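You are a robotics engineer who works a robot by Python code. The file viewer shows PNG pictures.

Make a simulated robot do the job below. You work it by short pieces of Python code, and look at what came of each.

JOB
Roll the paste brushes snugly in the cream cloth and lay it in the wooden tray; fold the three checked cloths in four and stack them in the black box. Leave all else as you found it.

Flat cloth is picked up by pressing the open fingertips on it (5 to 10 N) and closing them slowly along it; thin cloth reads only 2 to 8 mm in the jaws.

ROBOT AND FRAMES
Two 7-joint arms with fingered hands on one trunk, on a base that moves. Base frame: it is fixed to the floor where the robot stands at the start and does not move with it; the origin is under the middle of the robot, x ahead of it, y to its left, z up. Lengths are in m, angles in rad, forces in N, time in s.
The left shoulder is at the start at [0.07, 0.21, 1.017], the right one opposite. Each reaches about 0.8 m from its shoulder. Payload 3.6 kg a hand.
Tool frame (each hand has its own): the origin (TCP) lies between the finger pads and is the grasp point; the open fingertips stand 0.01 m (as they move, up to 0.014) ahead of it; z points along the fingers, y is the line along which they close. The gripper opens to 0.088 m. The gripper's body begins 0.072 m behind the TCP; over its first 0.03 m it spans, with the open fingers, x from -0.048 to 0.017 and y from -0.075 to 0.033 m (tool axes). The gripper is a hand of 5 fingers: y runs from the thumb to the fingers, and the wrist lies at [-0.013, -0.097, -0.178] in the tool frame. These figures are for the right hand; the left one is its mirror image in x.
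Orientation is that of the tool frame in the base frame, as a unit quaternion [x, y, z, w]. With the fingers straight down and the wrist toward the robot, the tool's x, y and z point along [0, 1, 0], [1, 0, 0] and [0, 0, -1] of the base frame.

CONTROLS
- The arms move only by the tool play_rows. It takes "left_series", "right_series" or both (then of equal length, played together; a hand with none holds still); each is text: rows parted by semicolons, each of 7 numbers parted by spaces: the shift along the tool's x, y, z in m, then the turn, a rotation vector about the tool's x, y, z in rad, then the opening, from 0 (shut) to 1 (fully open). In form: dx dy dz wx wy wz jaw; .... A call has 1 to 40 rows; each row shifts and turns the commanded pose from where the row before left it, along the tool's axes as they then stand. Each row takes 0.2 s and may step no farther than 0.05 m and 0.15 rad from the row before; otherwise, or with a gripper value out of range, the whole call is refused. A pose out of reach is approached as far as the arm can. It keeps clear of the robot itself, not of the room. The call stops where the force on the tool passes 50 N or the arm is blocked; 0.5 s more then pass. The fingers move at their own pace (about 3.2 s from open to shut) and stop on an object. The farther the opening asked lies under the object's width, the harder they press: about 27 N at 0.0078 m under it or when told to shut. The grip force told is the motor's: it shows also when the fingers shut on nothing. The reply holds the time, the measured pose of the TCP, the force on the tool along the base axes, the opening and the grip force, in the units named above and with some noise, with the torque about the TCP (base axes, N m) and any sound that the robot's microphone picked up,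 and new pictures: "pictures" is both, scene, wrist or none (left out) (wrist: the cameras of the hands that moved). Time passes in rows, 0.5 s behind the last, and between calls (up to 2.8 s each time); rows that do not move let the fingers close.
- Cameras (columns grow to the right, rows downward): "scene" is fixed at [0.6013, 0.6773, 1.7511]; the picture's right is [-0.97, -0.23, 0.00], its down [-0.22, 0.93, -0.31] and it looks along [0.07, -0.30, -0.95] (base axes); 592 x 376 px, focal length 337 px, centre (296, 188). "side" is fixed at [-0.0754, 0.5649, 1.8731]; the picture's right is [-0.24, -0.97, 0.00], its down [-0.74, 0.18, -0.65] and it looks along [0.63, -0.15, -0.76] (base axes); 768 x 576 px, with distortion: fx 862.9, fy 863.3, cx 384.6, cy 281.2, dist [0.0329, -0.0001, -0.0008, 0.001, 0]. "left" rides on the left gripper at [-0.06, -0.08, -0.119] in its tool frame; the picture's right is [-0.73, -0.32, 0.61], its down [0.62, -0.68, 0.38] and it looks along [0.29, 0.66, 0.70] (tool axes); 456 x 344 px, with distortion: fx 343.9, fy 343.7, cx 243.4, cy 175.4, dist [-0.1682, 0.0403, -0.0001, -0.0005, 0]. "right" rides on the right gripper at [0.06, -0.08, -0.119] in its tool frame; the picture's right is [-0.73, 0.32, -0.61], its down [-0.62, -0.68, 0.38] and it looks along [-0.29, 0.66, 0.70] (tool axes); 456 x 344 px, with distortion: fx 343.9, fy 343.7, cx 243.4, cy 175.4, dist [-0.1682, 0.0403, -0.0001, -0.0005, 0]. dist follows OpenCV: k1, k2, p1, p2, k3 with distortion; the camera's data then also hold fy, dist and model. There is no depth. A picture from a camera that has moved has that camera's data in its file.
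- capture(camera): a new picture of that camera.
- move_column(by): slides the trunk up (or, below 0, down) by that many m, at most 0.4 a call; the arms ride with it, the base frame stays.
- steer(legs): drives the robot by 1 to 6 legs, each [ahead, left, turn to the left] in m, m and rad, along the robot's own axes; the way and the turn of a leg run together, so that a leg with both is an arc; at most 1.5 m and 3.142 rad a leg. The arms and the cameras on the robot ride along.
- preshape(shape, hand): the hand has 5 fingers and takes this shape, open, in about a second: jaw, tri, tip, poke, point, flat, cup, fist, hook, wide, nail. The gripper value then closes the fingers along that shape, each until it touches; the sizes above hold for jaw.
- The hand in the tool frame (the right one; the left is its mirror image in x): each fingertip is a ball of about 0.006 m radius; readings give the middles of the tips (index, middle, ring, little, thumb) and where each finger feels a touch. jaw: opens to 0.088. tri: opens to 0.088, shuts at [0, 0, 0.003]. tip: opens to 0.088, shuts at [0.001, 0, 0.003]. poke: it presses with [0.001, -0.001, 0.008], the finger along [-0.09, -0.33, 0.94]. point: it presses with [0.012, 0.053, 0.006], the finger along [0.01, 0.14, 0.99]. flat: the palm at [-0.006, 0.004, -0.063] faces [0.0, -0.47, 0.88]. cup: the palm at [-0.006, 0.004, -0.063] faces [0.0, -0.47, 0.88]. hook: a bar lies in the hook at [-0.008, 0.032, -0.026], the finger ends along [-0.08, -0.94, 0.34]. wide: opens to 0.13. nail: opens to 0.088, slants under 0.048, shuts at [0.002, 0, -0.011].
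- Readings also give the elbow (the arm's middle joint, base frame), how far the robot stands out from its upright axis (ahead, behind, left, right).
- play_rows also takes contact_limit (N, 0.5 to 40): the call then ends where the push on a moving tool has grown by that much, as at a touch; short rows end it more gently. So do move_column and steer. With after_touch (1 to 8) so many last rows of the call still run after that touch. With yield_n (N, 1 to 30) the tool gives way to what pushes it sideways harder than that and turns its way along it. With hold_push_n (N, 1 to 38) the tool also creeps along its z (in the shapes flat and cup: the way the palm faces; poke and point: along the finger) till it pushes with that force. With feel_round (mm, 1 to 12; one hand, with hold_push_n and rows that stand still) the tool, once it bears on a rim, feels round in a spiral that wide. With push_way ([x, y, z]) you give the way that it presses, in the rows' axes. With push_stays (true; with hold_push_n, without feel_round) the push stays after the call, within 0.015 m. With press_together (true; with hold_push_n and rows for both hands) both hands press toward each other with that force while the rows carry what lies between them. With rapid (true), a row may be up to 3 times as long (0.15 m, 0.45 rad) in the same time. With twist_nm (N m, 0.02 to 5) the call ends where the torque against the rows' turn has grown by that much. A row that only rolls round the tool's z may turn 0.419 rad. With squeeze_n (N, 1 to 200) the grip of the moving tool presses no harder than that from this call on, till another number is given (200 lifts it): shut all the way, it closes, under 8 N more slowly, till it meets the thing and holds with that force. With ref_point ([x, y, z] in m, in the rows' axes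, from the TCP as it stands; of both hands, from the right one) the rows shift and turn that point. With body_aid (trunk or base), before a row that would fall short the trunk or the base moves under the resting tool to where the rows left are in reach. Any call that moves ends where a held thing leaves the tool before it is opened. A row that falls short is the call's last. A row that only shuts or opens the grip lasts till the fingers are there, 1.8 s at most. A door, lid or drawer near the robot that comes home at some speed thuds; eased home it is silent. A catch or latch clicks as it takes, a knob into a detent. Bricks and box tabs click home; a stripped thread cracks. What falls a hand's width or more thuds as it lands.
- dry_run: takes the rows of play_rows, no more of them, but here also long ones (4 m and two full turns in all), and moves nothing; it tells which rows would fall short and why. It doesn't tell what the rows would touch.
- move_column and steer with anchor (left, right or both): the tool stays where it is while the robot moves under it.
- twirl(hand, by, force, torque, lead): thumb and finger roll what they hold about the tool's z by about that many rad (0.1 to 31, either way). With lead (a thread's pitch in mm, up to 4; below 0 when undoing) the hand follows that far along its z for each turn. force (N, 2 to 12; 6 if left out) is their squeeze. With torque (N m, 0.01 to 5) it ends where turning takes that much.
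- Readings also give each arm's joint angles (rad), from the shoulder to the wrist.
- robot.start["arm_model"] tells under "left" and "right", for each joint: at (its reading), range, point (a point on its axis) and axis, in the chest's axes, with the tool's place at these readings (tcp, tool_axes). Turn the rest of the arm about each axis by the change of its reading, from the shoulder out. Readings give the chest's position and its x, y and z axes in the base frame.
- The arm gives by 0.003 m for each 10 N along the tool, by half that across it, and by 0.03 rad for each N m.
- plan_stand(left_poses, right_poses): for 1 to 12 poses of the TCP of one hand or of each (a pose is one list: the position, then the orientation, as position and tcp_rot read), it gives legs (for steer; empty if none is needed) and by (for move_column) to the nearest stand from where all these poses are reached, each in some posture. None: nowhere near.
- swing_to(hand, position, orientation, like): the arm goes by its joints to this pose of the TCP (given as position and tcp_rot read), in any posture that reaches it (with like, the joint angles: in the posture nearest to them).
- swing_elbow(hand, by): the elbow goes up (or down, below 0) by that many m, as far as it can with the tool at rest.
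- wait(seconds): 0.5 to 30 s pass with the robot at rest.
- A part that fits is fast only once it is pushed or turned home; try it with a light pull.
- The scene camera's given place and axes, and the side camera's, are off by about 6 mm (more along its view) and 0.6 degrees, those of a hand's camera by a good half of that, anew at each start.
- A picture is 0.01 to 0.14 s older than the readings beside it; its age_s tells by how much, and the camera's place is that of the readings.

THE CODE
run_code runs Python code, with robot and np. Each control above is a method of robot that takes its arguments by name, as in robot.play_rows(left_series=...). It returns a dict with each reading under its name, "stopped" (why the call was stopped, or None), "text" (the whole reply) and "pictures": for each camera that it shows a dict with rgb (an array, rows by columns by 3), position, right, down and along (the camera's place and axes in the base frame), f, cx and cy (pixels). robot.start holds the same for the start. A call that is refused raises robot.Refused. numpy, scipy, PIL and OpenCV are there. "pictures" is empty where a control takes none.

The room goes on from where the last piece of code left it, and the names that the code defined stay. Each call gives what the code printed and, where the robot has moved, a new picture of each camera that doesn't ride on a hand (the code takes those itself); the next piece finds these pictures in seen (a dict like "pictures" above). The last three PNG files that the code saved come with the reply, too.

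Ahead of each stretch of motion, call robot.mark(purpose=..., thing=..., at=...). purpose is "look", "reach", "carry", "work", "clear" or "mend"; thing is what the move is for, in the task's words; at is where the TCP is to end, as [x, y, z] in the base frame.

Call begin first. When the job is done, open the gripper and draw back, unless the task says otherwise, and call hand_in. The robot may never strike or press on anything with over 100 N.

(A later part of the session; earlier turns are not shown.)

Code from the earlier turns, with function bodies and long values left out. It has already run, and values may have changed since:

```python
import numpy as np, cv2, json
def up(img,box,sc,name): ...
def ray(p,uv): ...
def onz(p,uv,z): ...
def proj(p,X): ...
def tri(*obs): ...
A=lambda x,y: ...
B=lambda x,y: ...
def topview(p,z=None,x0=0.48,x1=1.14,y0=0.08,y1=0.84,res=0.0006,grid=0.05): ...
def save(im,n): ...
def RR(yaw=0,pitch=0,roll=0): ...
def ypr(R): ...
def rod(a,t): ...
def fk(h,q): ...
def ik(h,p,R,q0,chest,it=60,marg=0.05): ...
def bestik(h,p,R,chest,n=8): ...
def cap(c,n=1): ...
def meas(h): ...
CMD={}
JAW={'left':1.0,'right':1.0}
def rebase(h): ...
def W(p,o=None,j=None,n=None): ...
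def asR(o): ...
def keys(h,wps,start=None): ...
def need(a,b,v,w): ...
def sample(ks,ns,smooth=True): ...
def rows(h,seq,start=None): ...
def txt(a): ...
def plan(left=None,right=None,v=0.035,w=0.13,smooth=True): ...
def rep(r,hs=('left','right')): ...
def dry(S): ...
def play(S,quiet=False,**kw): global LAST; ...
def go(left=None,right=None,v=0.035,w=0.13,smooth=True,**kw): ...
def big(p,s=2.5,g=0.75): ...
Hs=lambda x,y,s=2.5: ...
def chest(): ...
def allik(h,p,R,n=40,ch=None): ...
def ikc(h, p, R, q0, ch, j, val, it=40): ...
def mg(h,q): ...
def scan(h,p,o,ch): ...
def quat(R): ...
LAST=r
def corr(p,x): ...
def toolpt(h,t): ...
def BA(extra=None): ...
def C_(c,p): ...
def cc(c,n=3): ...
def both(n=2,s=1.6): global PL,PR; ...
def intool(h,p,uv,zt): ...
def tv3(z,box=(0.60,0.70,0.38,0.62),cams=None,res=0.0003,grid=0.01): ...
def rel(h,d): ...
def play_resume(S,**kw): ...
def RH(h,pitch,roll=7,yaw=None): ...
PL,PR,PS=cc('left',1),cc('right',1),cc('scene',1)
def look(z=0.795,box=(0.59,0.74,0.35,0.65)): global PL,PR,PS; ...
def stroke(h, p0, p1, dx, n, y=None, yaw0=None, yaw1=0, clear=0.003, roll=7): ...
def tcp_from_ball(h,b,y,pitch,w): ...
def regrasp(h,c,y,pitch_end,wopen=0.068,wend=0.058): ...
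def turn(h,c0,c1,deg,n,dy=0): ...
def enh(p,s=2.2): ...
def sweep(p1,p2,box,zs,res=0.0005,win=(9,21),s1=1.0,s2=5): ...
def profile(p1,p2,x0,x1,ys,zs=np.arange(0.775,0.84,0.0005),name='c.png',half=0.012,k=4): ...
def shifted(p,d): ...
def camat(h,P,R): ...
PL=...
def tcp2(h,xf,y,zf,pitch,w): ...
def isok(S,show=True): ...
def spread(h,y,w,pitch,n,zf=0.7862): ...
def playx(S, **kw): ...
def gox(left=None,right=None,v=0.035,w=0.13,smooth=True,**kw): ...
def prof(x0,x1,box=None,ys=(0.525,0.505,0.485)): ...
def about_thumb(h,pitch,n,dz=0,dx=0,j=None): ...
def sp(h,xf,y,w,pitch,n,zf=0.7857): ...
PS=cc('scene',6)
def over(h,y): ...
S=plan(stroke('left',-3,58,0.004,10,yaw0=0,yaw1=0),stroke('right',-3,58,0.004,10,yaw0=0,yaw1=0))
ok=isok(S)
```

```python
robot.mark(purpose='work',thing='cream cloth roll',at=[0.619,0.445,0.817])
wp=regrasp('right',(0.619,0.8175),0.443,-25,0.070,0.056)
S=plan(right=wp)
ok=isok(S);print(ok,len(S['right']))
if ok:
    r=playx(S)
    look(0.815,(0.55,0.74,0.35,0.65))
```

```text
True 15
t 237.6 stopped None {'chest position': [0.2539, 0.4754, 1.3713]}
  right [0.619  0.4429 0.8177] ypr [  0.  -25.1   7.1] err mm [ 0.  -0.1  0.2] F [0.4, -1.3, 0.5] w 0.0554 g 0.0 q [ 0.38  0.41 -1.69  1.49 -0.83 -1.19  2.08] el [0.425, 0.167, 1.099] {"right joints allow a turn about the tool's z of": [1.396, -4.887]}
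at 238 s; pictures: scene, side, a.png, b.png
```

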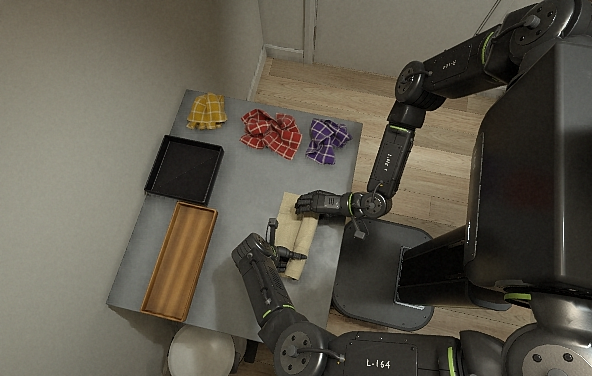

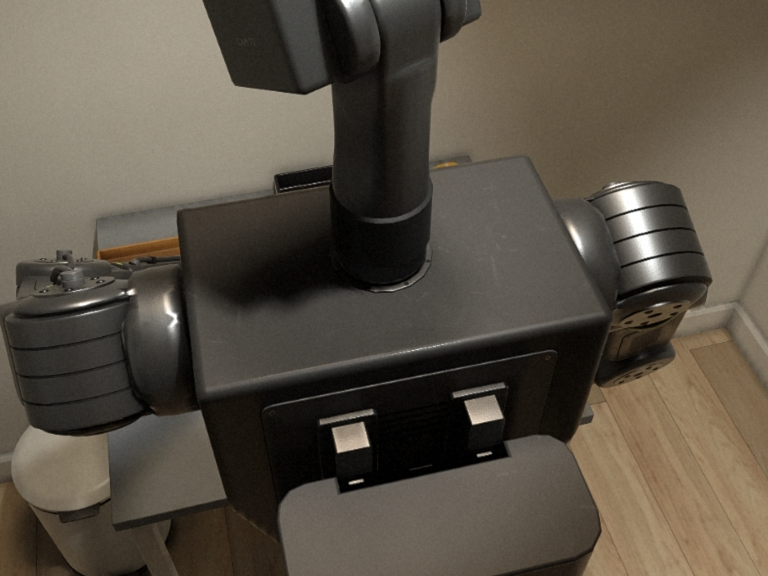

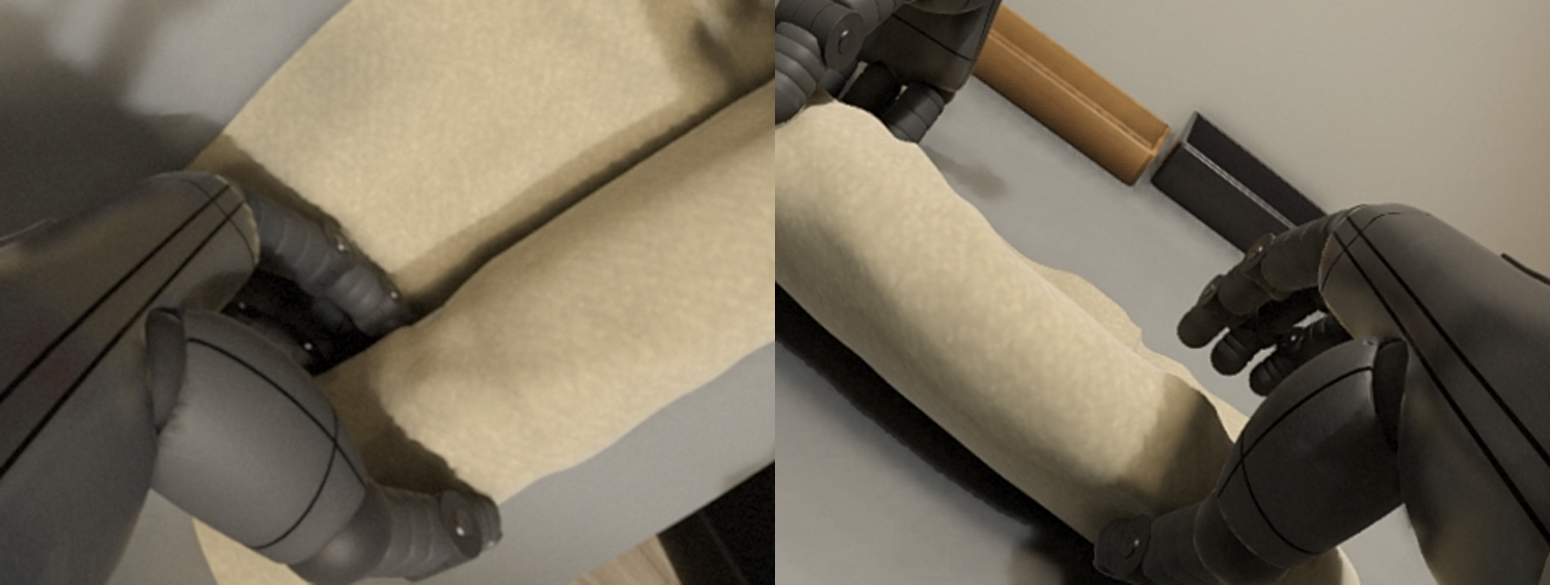

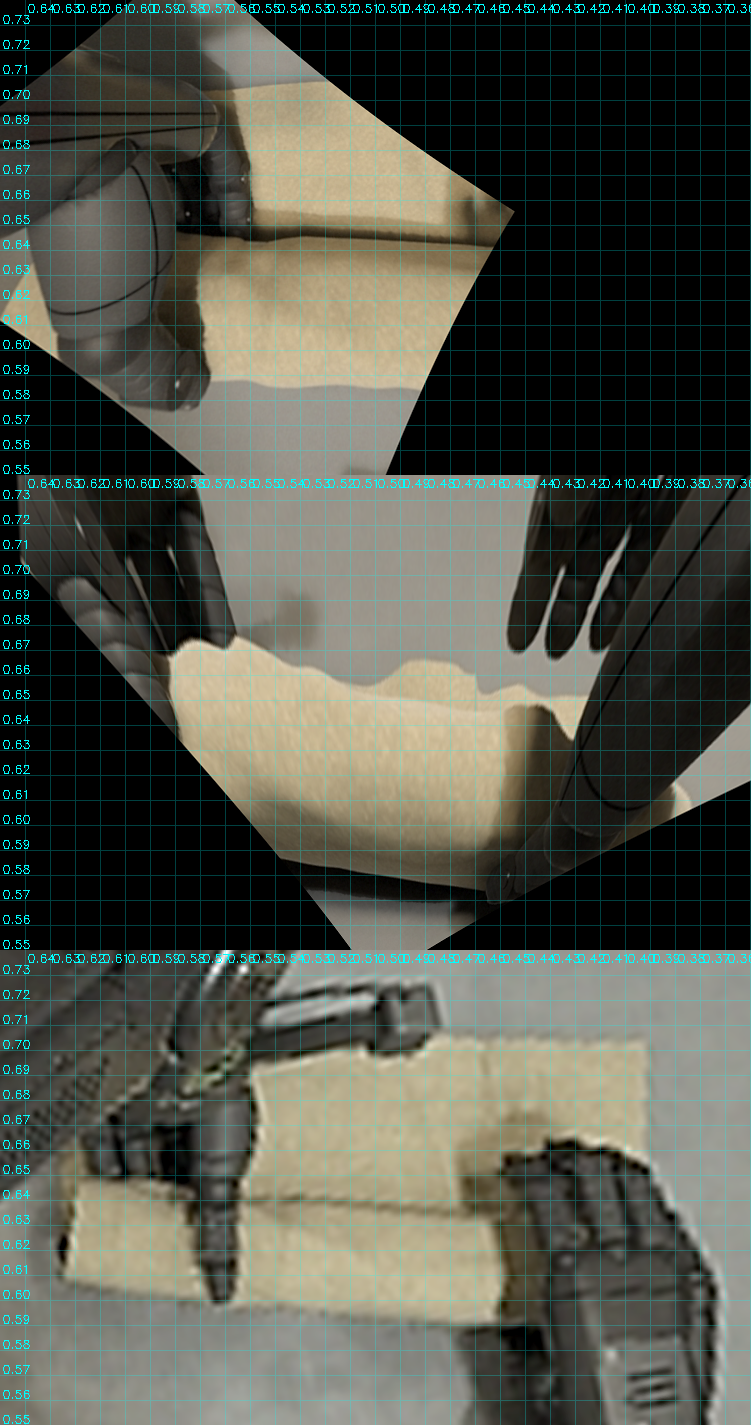

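```python
print(PR['position'],PL['position'],PS['position'])
def zat(c,x,z,xx): return c[2]+(z-c[2])*(xx-c[0])/(x-c[0])
for nm,x in(('top',0.645),('bot',0.573)):print(nm,[(xx,round(zat(PR['position'],x,0.815,xx),4)) for xx in(0.59,0.60,0.612,0.625,0.635)])
print('L front',[(xx,round(zat(PL['position'],0.641,0.815,xx),4)) for xx in(0.63,0.635,0.64)])
print('L back',[(xx,round(zat(PL['position'],0.583,0.815,xx),4)) for xx in(0.59,0.60,0.612)])
```

```text
[0.4947 0.4916 0.9032] [0.6847 0.5199 0.9421] [0.6013 0.6732 1.7483]
top [(0.59, np.float64(0.8473)), (0.6, np.float64(0.8414)), (0.612, np.float64(0.8344)), (0.625, np.float64(0.8267)), (0.635, np.float64(0.8209))]
bot [(0.59, np.float64(0.7959)), (0.6, np.float64(0.7846)), (0.612, np.float64(0.7711)), (0.625, np.float64(0.7564)), (0.635, np.float64(0.7452))]
L front [(0.63, np.float64(0.783)), (0.635, np.float64(0.7975)), (0.64, np.float64(0.8121))]
L back [(0.59, np.float64(0.8237)), (0.6, np.float64(0.8362)), (0.612, np.float64(0.8512))]
at 238 s; pictures: none, as the robot has not moved
```

```python
S=plan(right=[W((0.614,0.443,0.8035),RH('right',-20,7,0),0.050/0.088,3),W(None,None,0.1,8)],smooth=False)
S['right']=S['right'][:3]+[(p,R,0.1) for p,R,j in S['right'][3:]]
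r=playx(S,squeeze_n=8)
look(0.81,(0.55,0.74,0.35,0.65))
```

```text
t 241.1 stopped None {'chest position': [0.2538, 0.4753, 1.3713]}
  right [0.6141 0.4421 0.8045] ypr [  0.1 -20.4   6.9] err mm [ 0.1 -0.9  1. ] F [1.2, -2.4, 2.8] w 0.0132 g 8.0 q [ 0.38  0.41 -1.67  1.48 -0.75 -1.15  2.05] el [0.426, 0.168, 1.0989] {'right_mean force': [1.11, -1.74, 2.37], 'right_touch': [[0.0066, 0.0143, -0.0103], None, [-0.0226, 0.0029, 0.0026], None, [0.0006, -0.0183, -0.0226]], "right joints allow a turn about the tool's z of": [1.222, -5.061]}
at 242 s; pictures: scene, side, a.png, b.png
```

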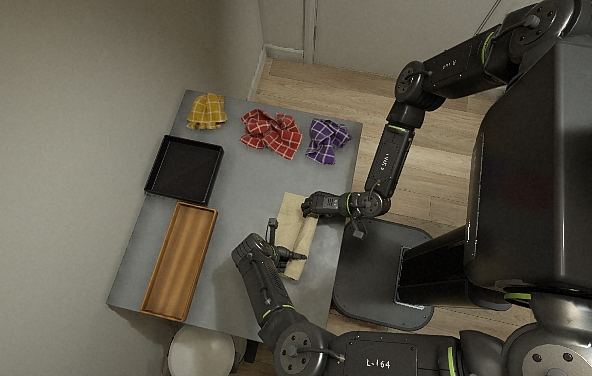

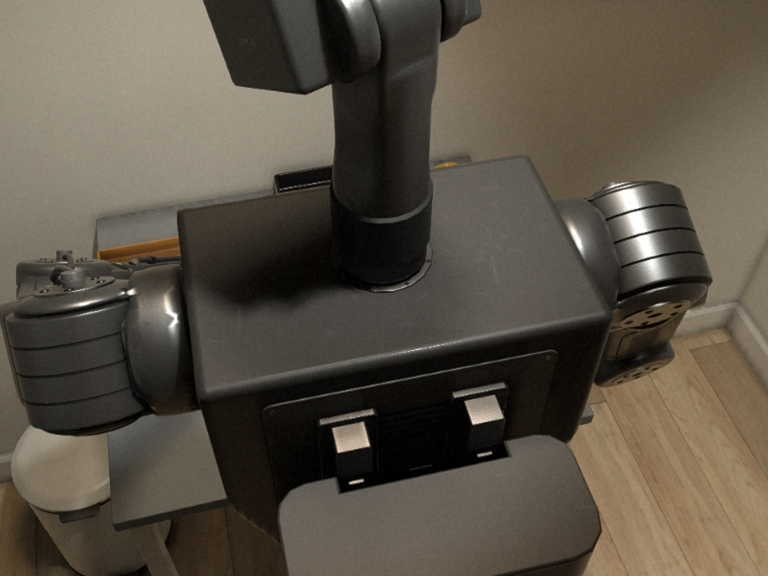

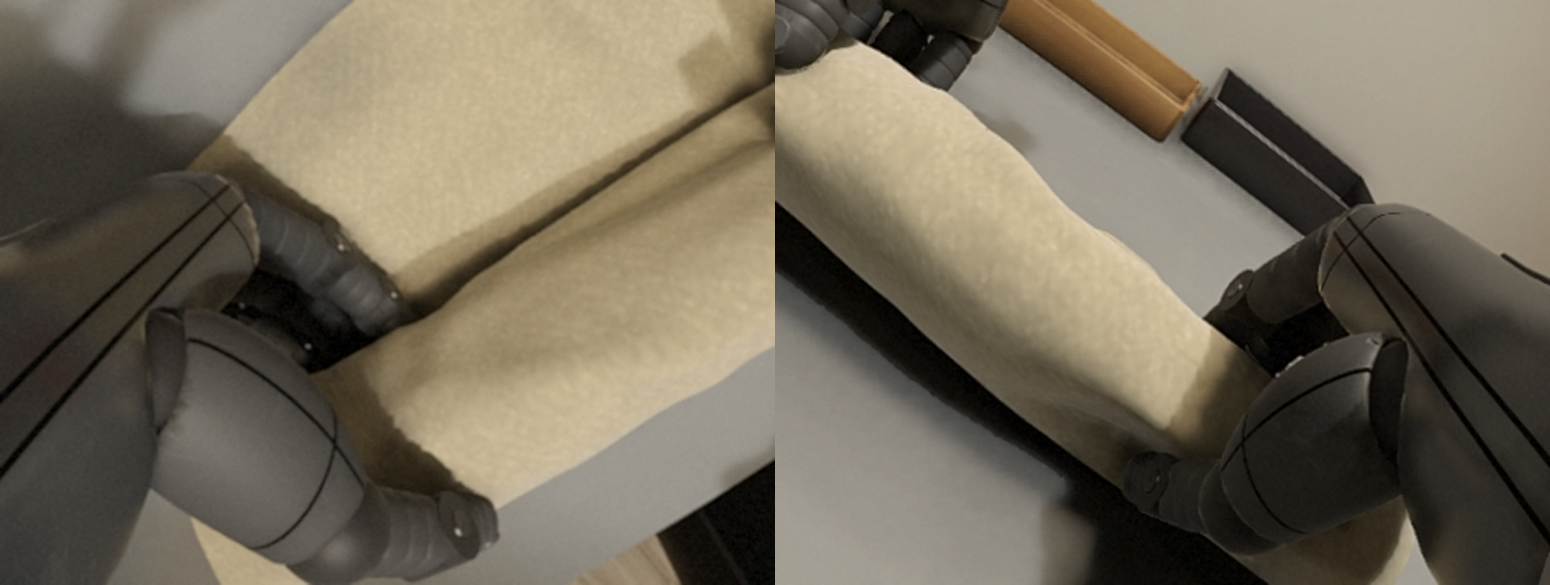

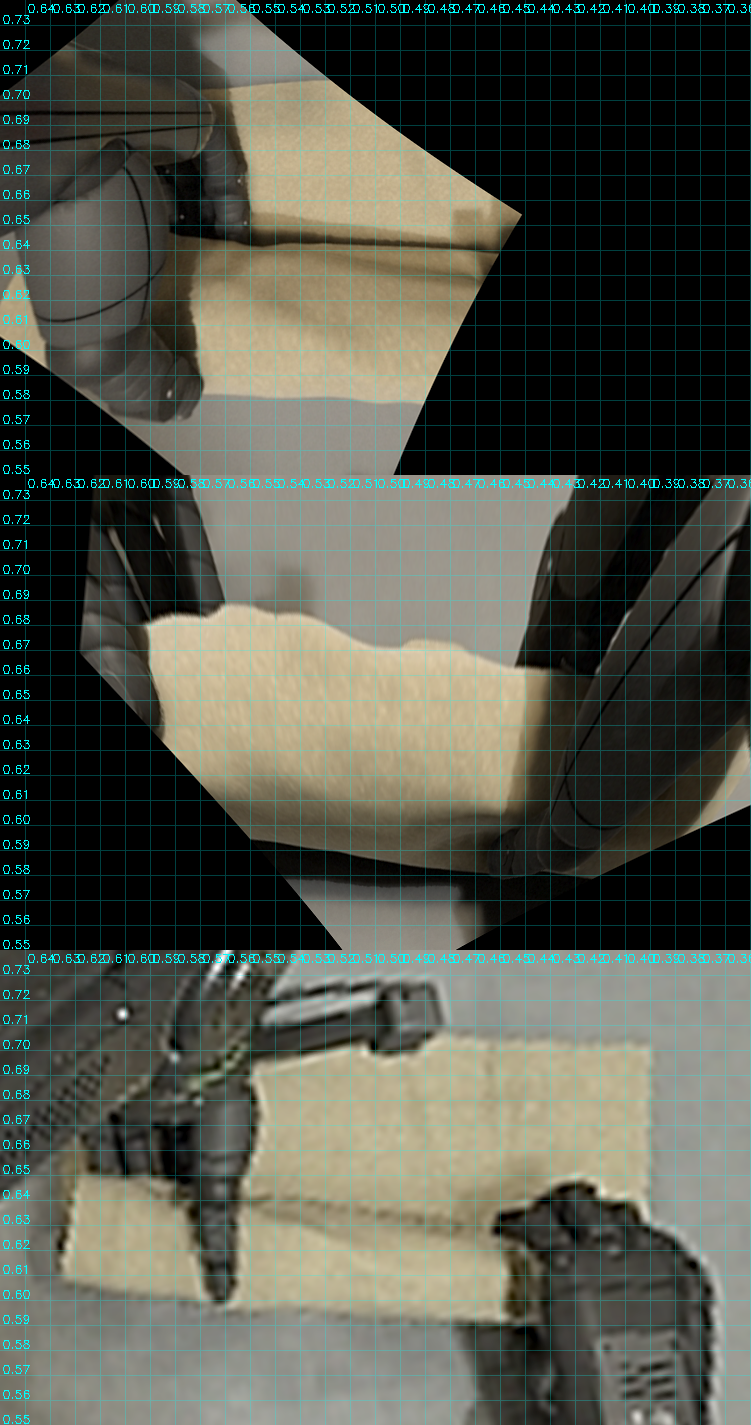

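```python
robot.mark(purpose='work',thing='cream cloth roll',at=[0.619,0.567,0.805])
wp=regrasp('left',(0.619,0.8150),0.567,-20,0.070,0.056)
wp[-1]=W((0.619,0.567,0.8055),RH('left',-20,7,0),0.056/0.088,5)
S=plan(left=wp)
ok=isok(S);print(ok,len(S['left']))
if ok:
    r=playx(S)
    look(0.81,(0.55,0.74,0.35,0.65));rep(r,['right'])
```

```text
True 15
t 245.2 stopped None {'chest position': [0.2532, 0.4756, 1.3716]}
  left [0.6192 0.5671 0.806 ] ypr [ -0.1 -20.2  -7. ] err mm [0.2 0.1 0.5] F [2.3, 0.3, -0.9] w 0.0584 g 0.1 q [ 0.54  0.55 -1.89  1.56 -0.7  -1.18  2.22] el [0.457, 0.821, 1.131] {"left joints allow a turn about the tool's z of": [1.92, -1.571]}
t 245.2 stopped None {'chest position': [0.2532, 0.4756, 1.3716]}
  right [0.6142 0.4428 0.8039] ypr [  0.1 -20.3   6.8] err mm [ 0.2 -0.2  0.4] F [0.7, -0.6, 0.9] w 0.0132 g 7.7 q [ 0.38  0.41 -1.67  1.48 -0.75 -1.14  2.05] el [0.426, 0.169, 1.099] {'right_touch': [[0.007, 0.0135, -0.0092], None, [-0.0228, 0.0033, 0.0006], None, None]}
at 245 s; pictures: scene, side, a.png, b.png
```

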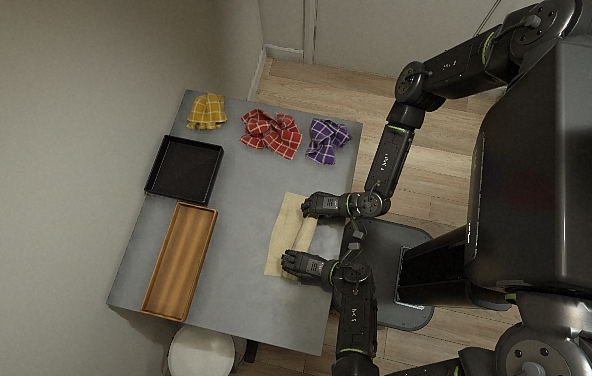

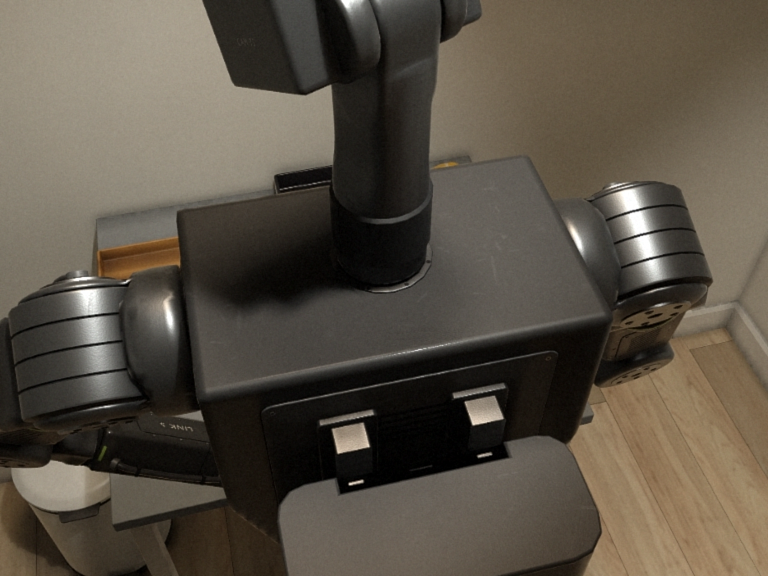

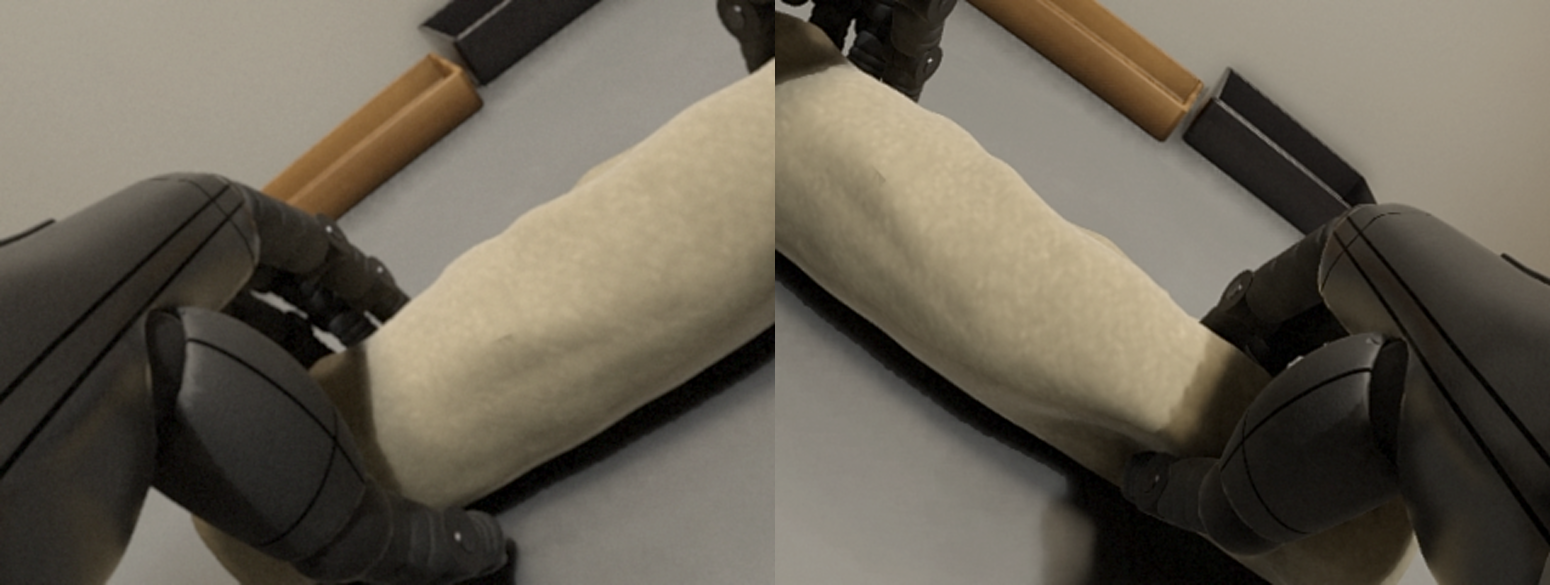

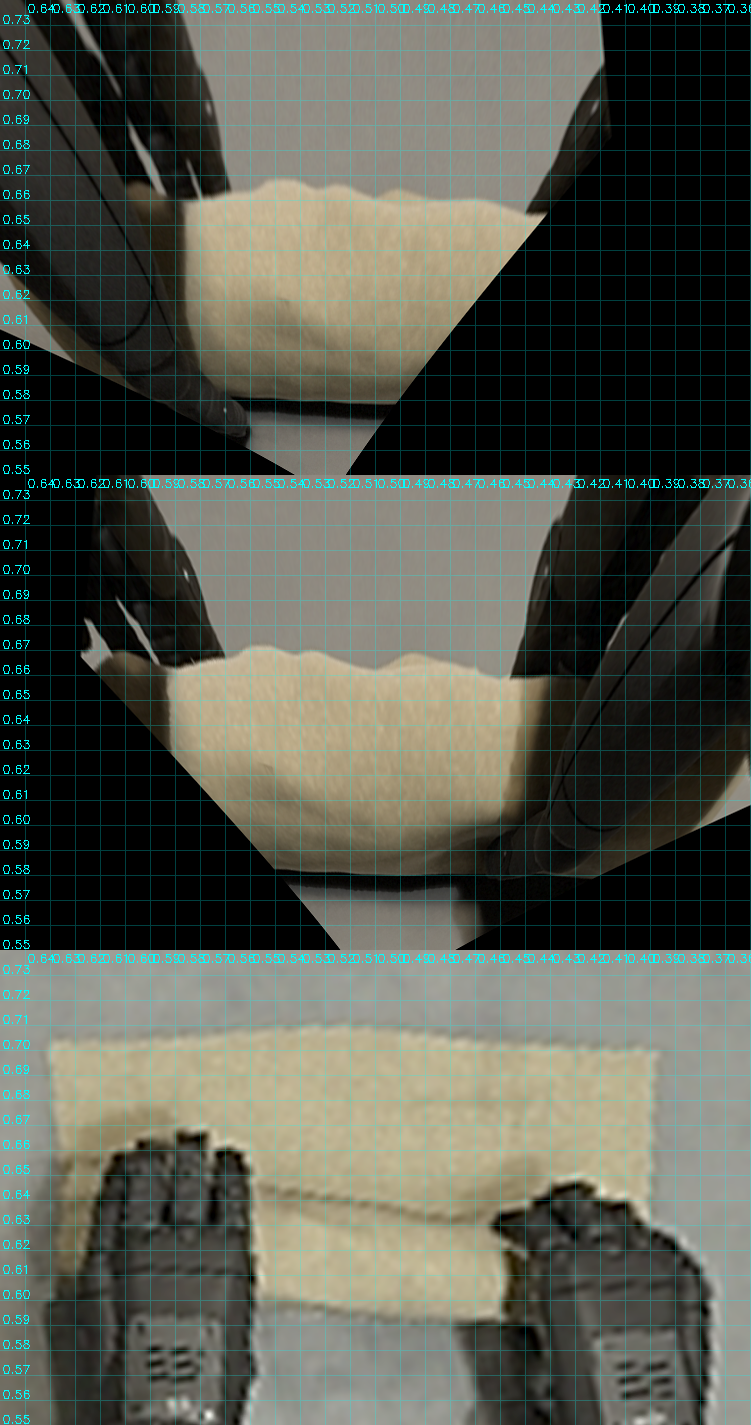

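```python
S=plan(left=[W((0.622,0.567,0.8035),RH('left',-20,7,0),0.1,2),W(None,None,0.1,7)],smooth=False)
S['left']=[(p,R,0.1) for p,R,j in S['left']]
r=playx(S,squeeze_n=8)
look(0.81,(0.55,0.74,0.35,0.65));rep(r,['right']);print(r['left_fingertips'],r['right_fingertips'])
```

```text
t 247.0 stopped None {'chest position': [0.2529, 0.4756, 1.3716]}
  left [0.6217 0.5675 0.8041] ypr [ -0.3 -20.2  -6.9] err mm [-0.3  0.5  0.6] F [2.2, 0.3, 0.5] w 0.0145 g 7.6 q [ 0.54  0.55 -1.89  1.55 -0.7  -1.17  2.22] el [0.458, 0.82, 1.13] {'left_mean force': [2.23, -0.08, -0.01], 'left_touch': [[-0.0058, 0.0126, -0.0062], None, [0.0244, 0.0137, -0.0075], None, [-0.0003, -0.011, 0.0008]], "left joints allow a turn about the tool's z of": [1.92, -1.571]}
t 247.0 stopped None {'chest position': [0.2529, 0.4756, 1.3716]}
  right [0.6141 0.4426 0.8043] ypr [  0.1 -20.3   6.8] err mm [ 0.1 -0.4  0.8] F [1.7, -1.2, 2.3] w 0.013 g 8.1 q [ 0.38  0.41 -1.67  1.48 -0.75 -1.14  2.05] el [0.426, 0.168, 1.099] {'right_mean force': [1.21, -0.89, 1.96], 'right_touch': [[0.0072, 0.013, -0.01], None, [-0.0226, 0.0035, 0.0019], None, None]}
[[-0.0046, 0.0117, 0.0025], [0.0095, 0.0124, 0.0037], [0.0229, 0.0106, 0.0008], [0.0356, 0.0072, -0.0095], [0.001, -0.0171, 0.0023]] [[0.0048, 0.0103, 0.0029], [-0.0103, 0.0094, 0.0032], [-0.0227, 0.0086, 0.0014], [-0.0362, 0.0069, -0.0103], [0.001, -0.0157, 0.0029]]
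at 247 s; pictures: scene, side, a.png, b.png
```

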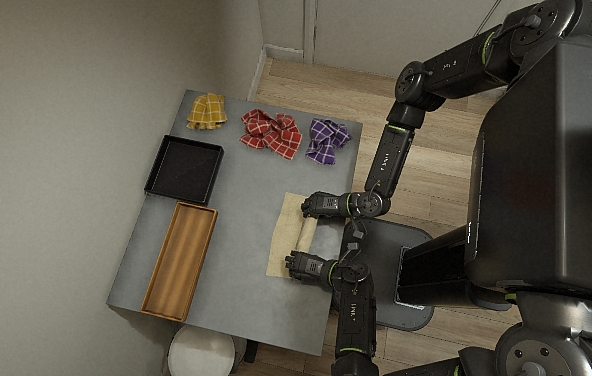

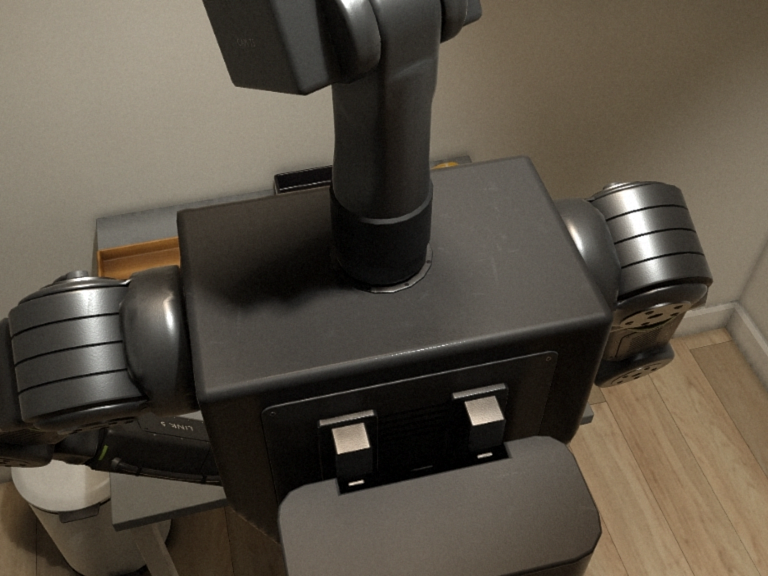

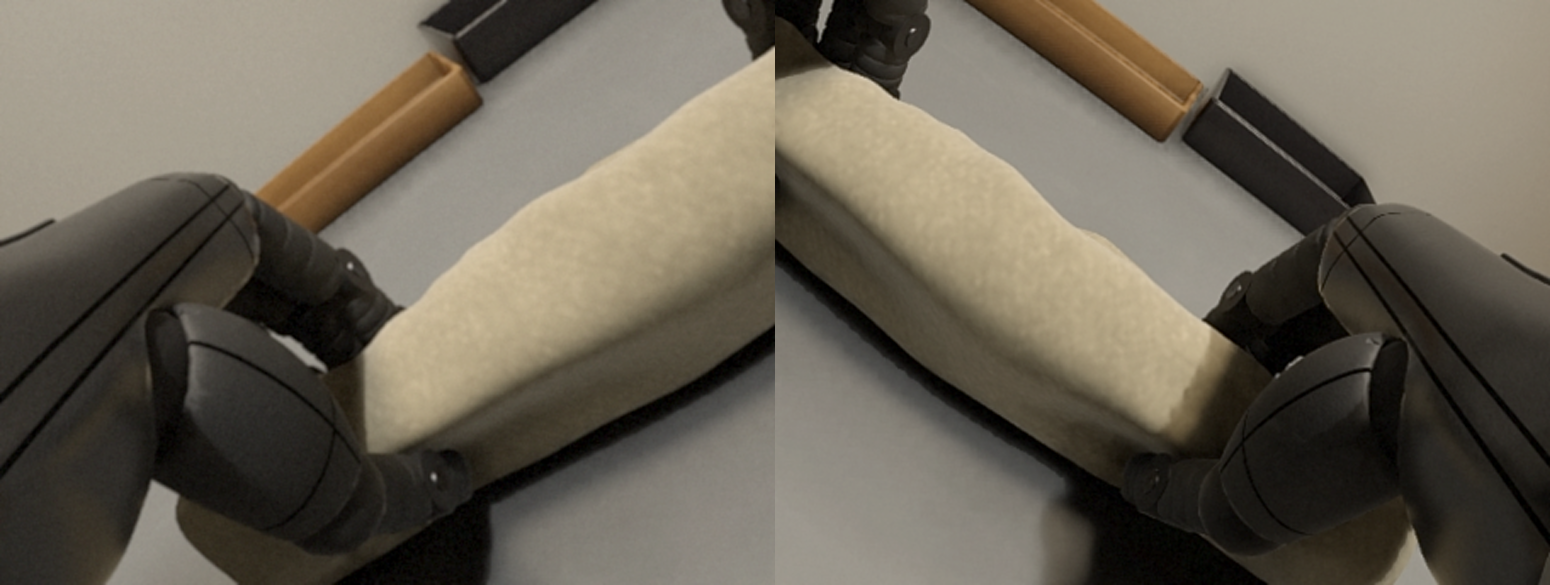

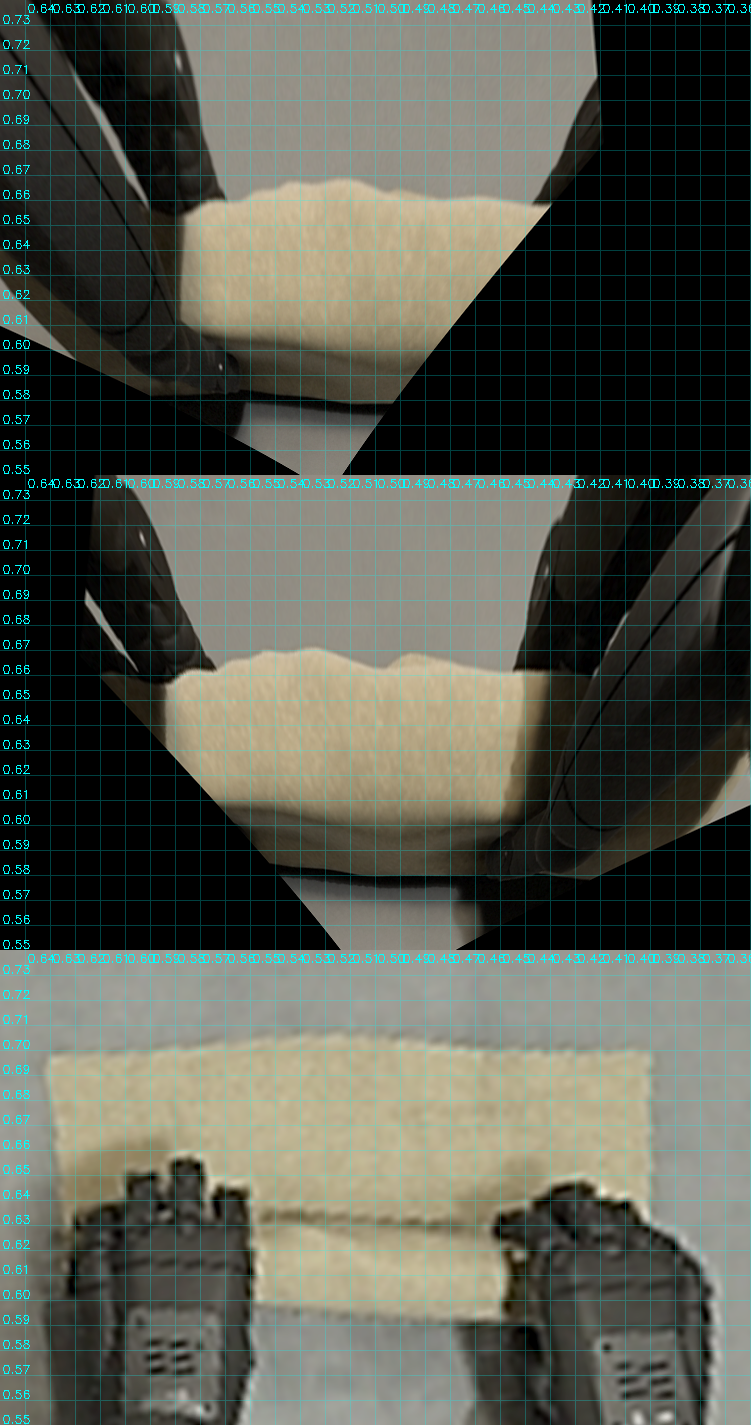

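```python
robot.mark(purpose='work',thing='cream cloth roll',at=[0.630,0.567,0.802])
for h in ('left','right'):JAW[h]=0.1
S=plan(stroke('left',-20,58,0.004,12,yaw0=0,yaw1=0),stroke('right',-20,58,0.011,12,yaw0=0,yaw1=0))
ok=isok(S);print(ok,[s[0].round(4) for s in S['left'][::3]],S['left'][-1][0],S['right'][-1][0])
```

```text
True [array([0.6225, 0.567 , 0.8029]), array([0.6248, 0.567 , 0.8007]), array([0.6285, 0.567 , 0.8   ]), array([0.6333, 0.567 , 0.8025])] [0.6368 0.567  0.8034] [0.6341 0.443  0.8006]
at 247 s; pictures: scene, side
```

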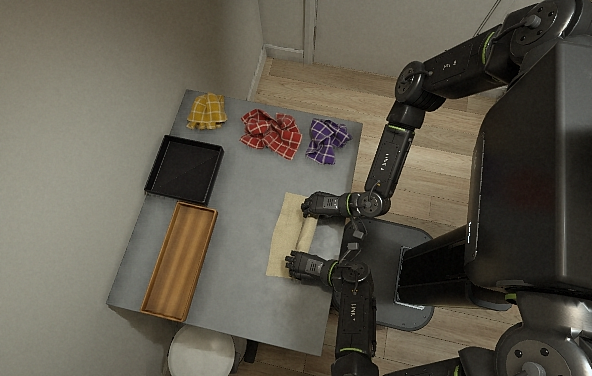

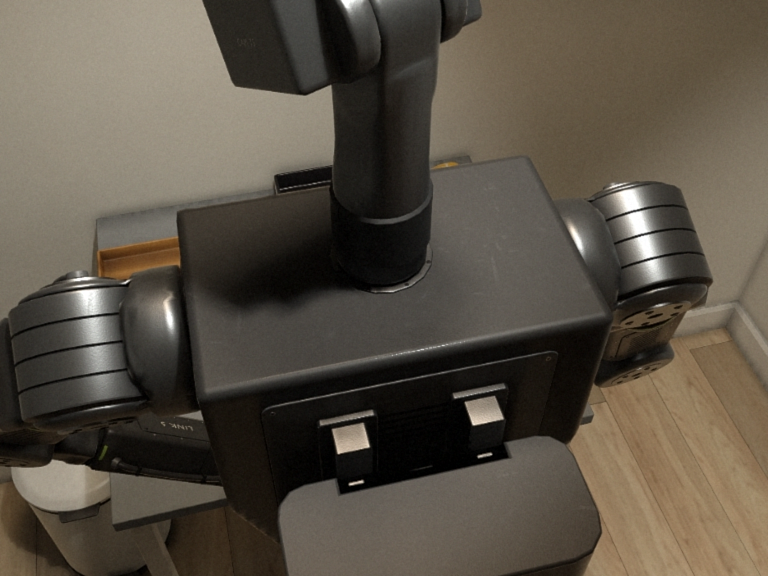

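```python
def roll_to(h,x1,z1,p1,n,y=None,zm=0.0):
    P,R=CMD[h];p0=ypr(R)[1];out=[]
    for t in np.linspace(0,1,n+1)[1:]:
        out.append(W((P[0]+(x1-P[0])*t,P[1] if y is None else P[1]+(y-P[1])*t,P[2]+(z1-P[2])*t+zm*np.sin(np.pi*t)),RH(h,p0+(p1-p0)*t,7,0),None,1))
    return out
S=plan(roll_to('left',0.632,0.8035,58,12,zm=0.001),roll_to('right',0.631,0.8025,58,12,zm=0.0015))
if isok(S):
    r=play(S)
    look(0.805,(0.55,0.74,0.35,0.65))
```

```text
t 250.1 stopped None {'chest position': [0.2544, 0.4755, 1.3721]}
  left [0.6323 0.5682 0.8035] ypr [-0.  57.7 -7. ] err mm [0.3 1.2 0. ] F [-2.0, 0.2, 1.9] w 0.0126 g 7.9 q [ 0.89  0.26 -1.8   0.85  1.62 -1.08  0.67] el [0.555, 0.735, 1.177] {'left_touch': [[-0.0054, 0.0122, -0.007], [0.0087, 0.0053, 0.0039], None, None, [-0.0001, -0.0099, 0.0013]], "left joints allow a turn about the tool's z of": [0.698, -0.698]}
  right [0.6328 0.4429 0.8034] ypr [ 0.1 57.6  7.1] err mm [ 1.8 -0.1  0.9] F [1.8, 3.0, 3.2] w 0.0128 g 7.8 q [ 0.76  0.08 -1.45  0.69  1.3  -1.22  0.67] el [0.535, 0.268, 1.152] {'right_touch': [[0.0058, 0.0121, -0.0093], [-0.0111, 0.0402, -0.0215], [-0.0231, 0.0041, 0.0028], None, [0.0, -0.0097, 0.0014]], "right joints allow a turn about the tool's z of": [0.349, -0.698]}
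at 250 s; pictures: scene, side, a.png, b.png
```

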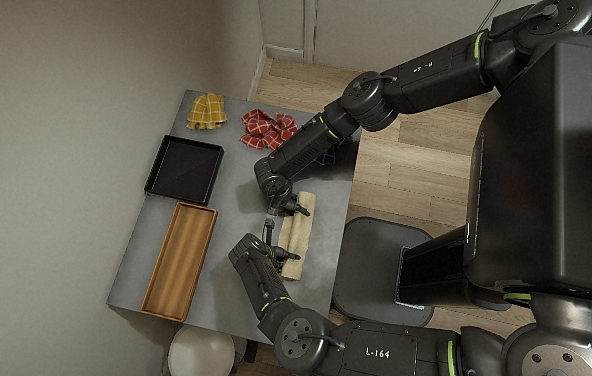

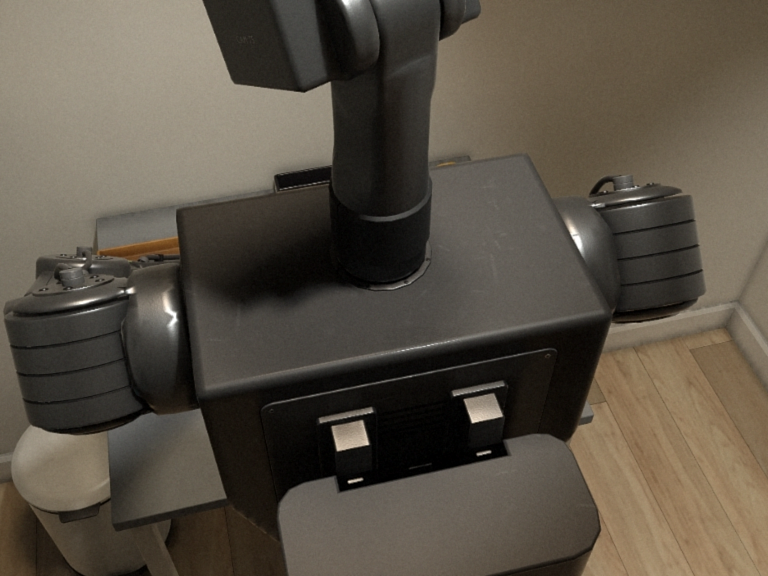

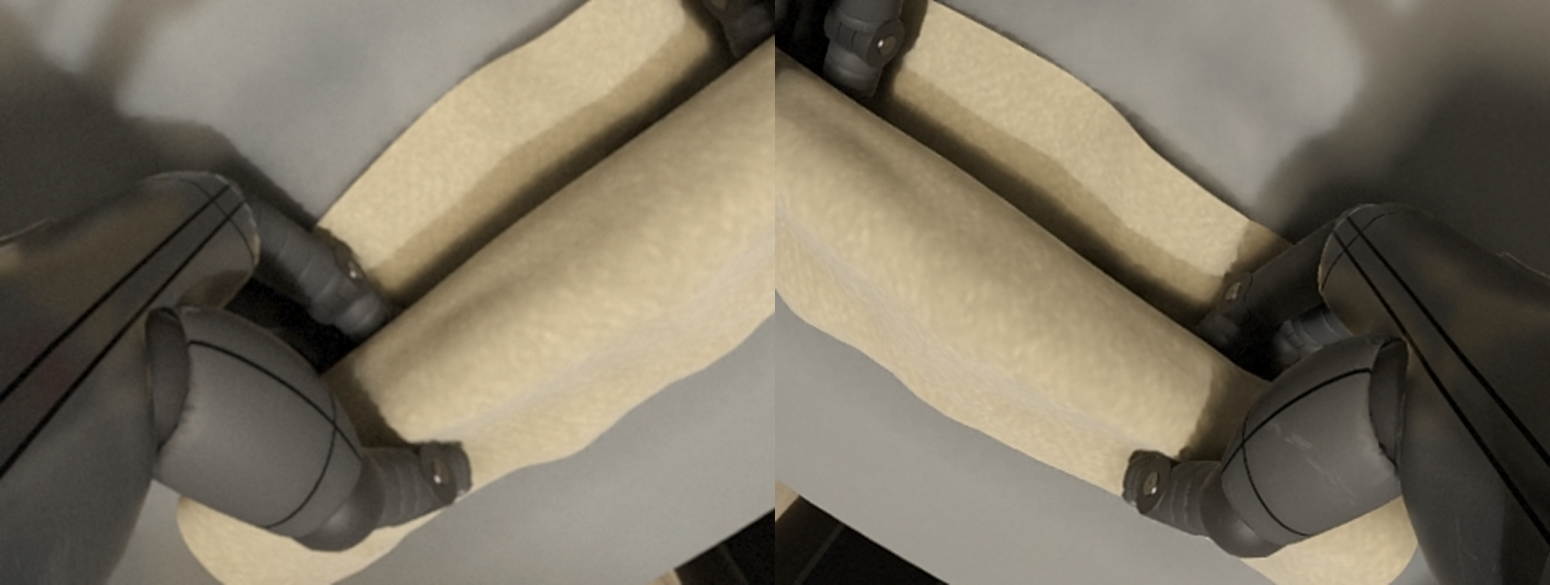

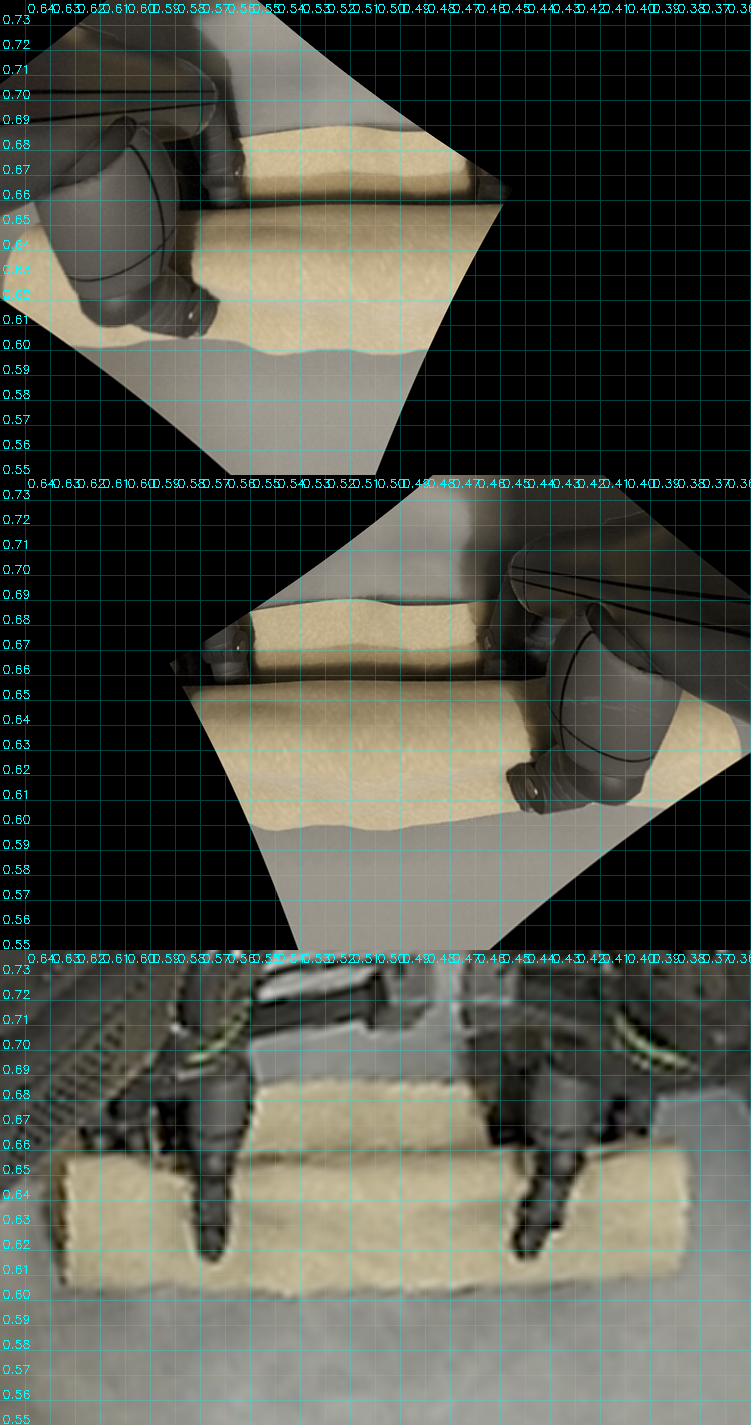

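```python
robot.mark(purpose='work',thing='cream cloth roll',at=[0.632,0.443,0.802])
def regr2(h,c,y,pe,zend,wopen=0.074,wend=0.066,n_end=4):
    P,R=meas(h);b=(P+R@np.array(LAST[h+'_fingertips'])[1])[[0,2]];w0=LAST[h+'_width'];p0=ypr(R)[1]
    JAW[h]=(w0+0.002)/0.088
    w1=min(w0+0.024,wopen);w2=min(w1+0.024,wopen)
    p1,Q1=tcp_from_ball(h,[b[0]+0.012,0.7915],P[1],p0-3,w1)
    p2,Q2=tcp_from_ball(h,[c[0]+0.036,0.7925],y,p0-14,w2)
    p3,Q3=tcp_from_ball(h,[c[0]+0.042,0.797],y,p0-36,wopen)
    return [W(p1,Q1,w1/0.088,4),W(p2,Q2,w2/0.088,4),W(p3,Q3,wopen/0.088,3),W((c[0]+0.001,y,zend+0.003),RH(h,3,7,0),wopen/0.088,3),W((c[0],y,zend),RH(h,pe,7,0),wend/0.088,n_end)]
def balls(h,S):
    for p,Q,j in S[h]:
        w=j*0.088;print((p+Q@[0,w/2+0.0065,0.003])[[0,2]].round(3),(p+Q@[0,-w/2-0.0065,0.003])[[0,2]].round(3),round(ypr(Q)[1]))
S=plan(right=regr2('right',(0.632,0.802),0.443,-16,0.8025,0.072,0.064,3))
print(isok(S));balls('right',S)
```

```text
True
[0.639 0.79 ] [0.621 0.818] 57
[0.642 0.791] [0.62  0.824] 56
[0.645 0.792] [0.62  0.828] 55
[0.648 0.792] [0.619 0.833] 55
[0.653 0.793] [0.619 0.837] 52
[0.659 0.793] [0.618 0.84 ] 49
[0.664 0.794] [0.618 0.843] 46
[0.669 0.793] [0.615 0.844] 44
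[0.672 0.795] [0.609 0.841] 36
[0.673 0.796] [0.602 0.836] 29
[0.674 0.798] [0.595 0.829] 22
[0.675 0.799] [0.593 0.821] 15
[0.675 0.799] [0.591 0.812] 9
[0.675 0.8  ] [0.59  0.805] 3
[0.674 0.803] [0.592 0.799] -3
[0.672 0.807] [0.593 0.793] -10
[0.67 0.81] [0.596 0.789] -16
at 250 s; pictures: scene, side
```

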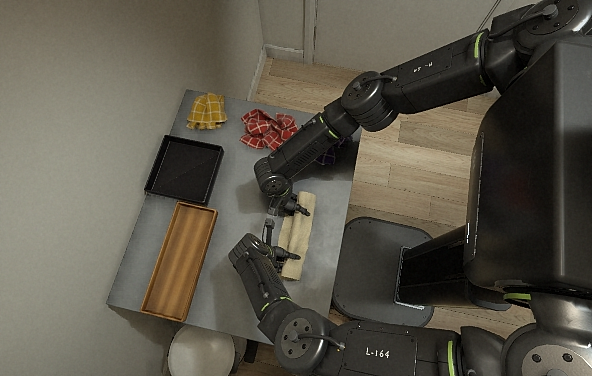

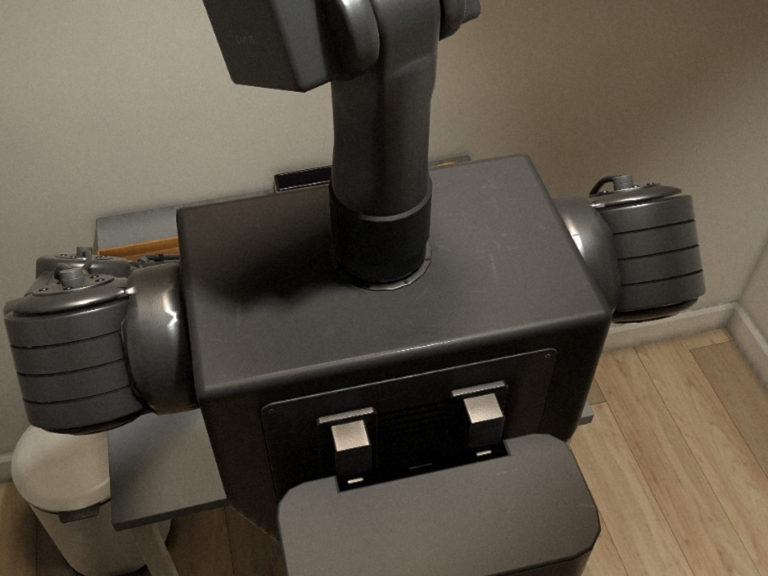

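```python
r=playx(S)
look(0.802,(0.55,0.74,0.35,0.65))
```

```text
t 254.2 stopped None {'chest position': [0.2541, 0.4753, 1.3717]}
  right [0.6321 0.4427 0.8025] ypr [  0.3 -16.1   7. ] err mm [ 0.1 -0.3  0. ] F [0.9, -0.6, 0.2] w 0.0628 g 0.0 q [ 0.46  0.41 -1.7   1.48 -0.6  -1.1   2.02] el [0.446, 0.169, 1.108] {"right joints allow a turn about the tool's z of": [1.222, -5.585]}
at 254 s; pictures: scene, side, a.png, b.png
```

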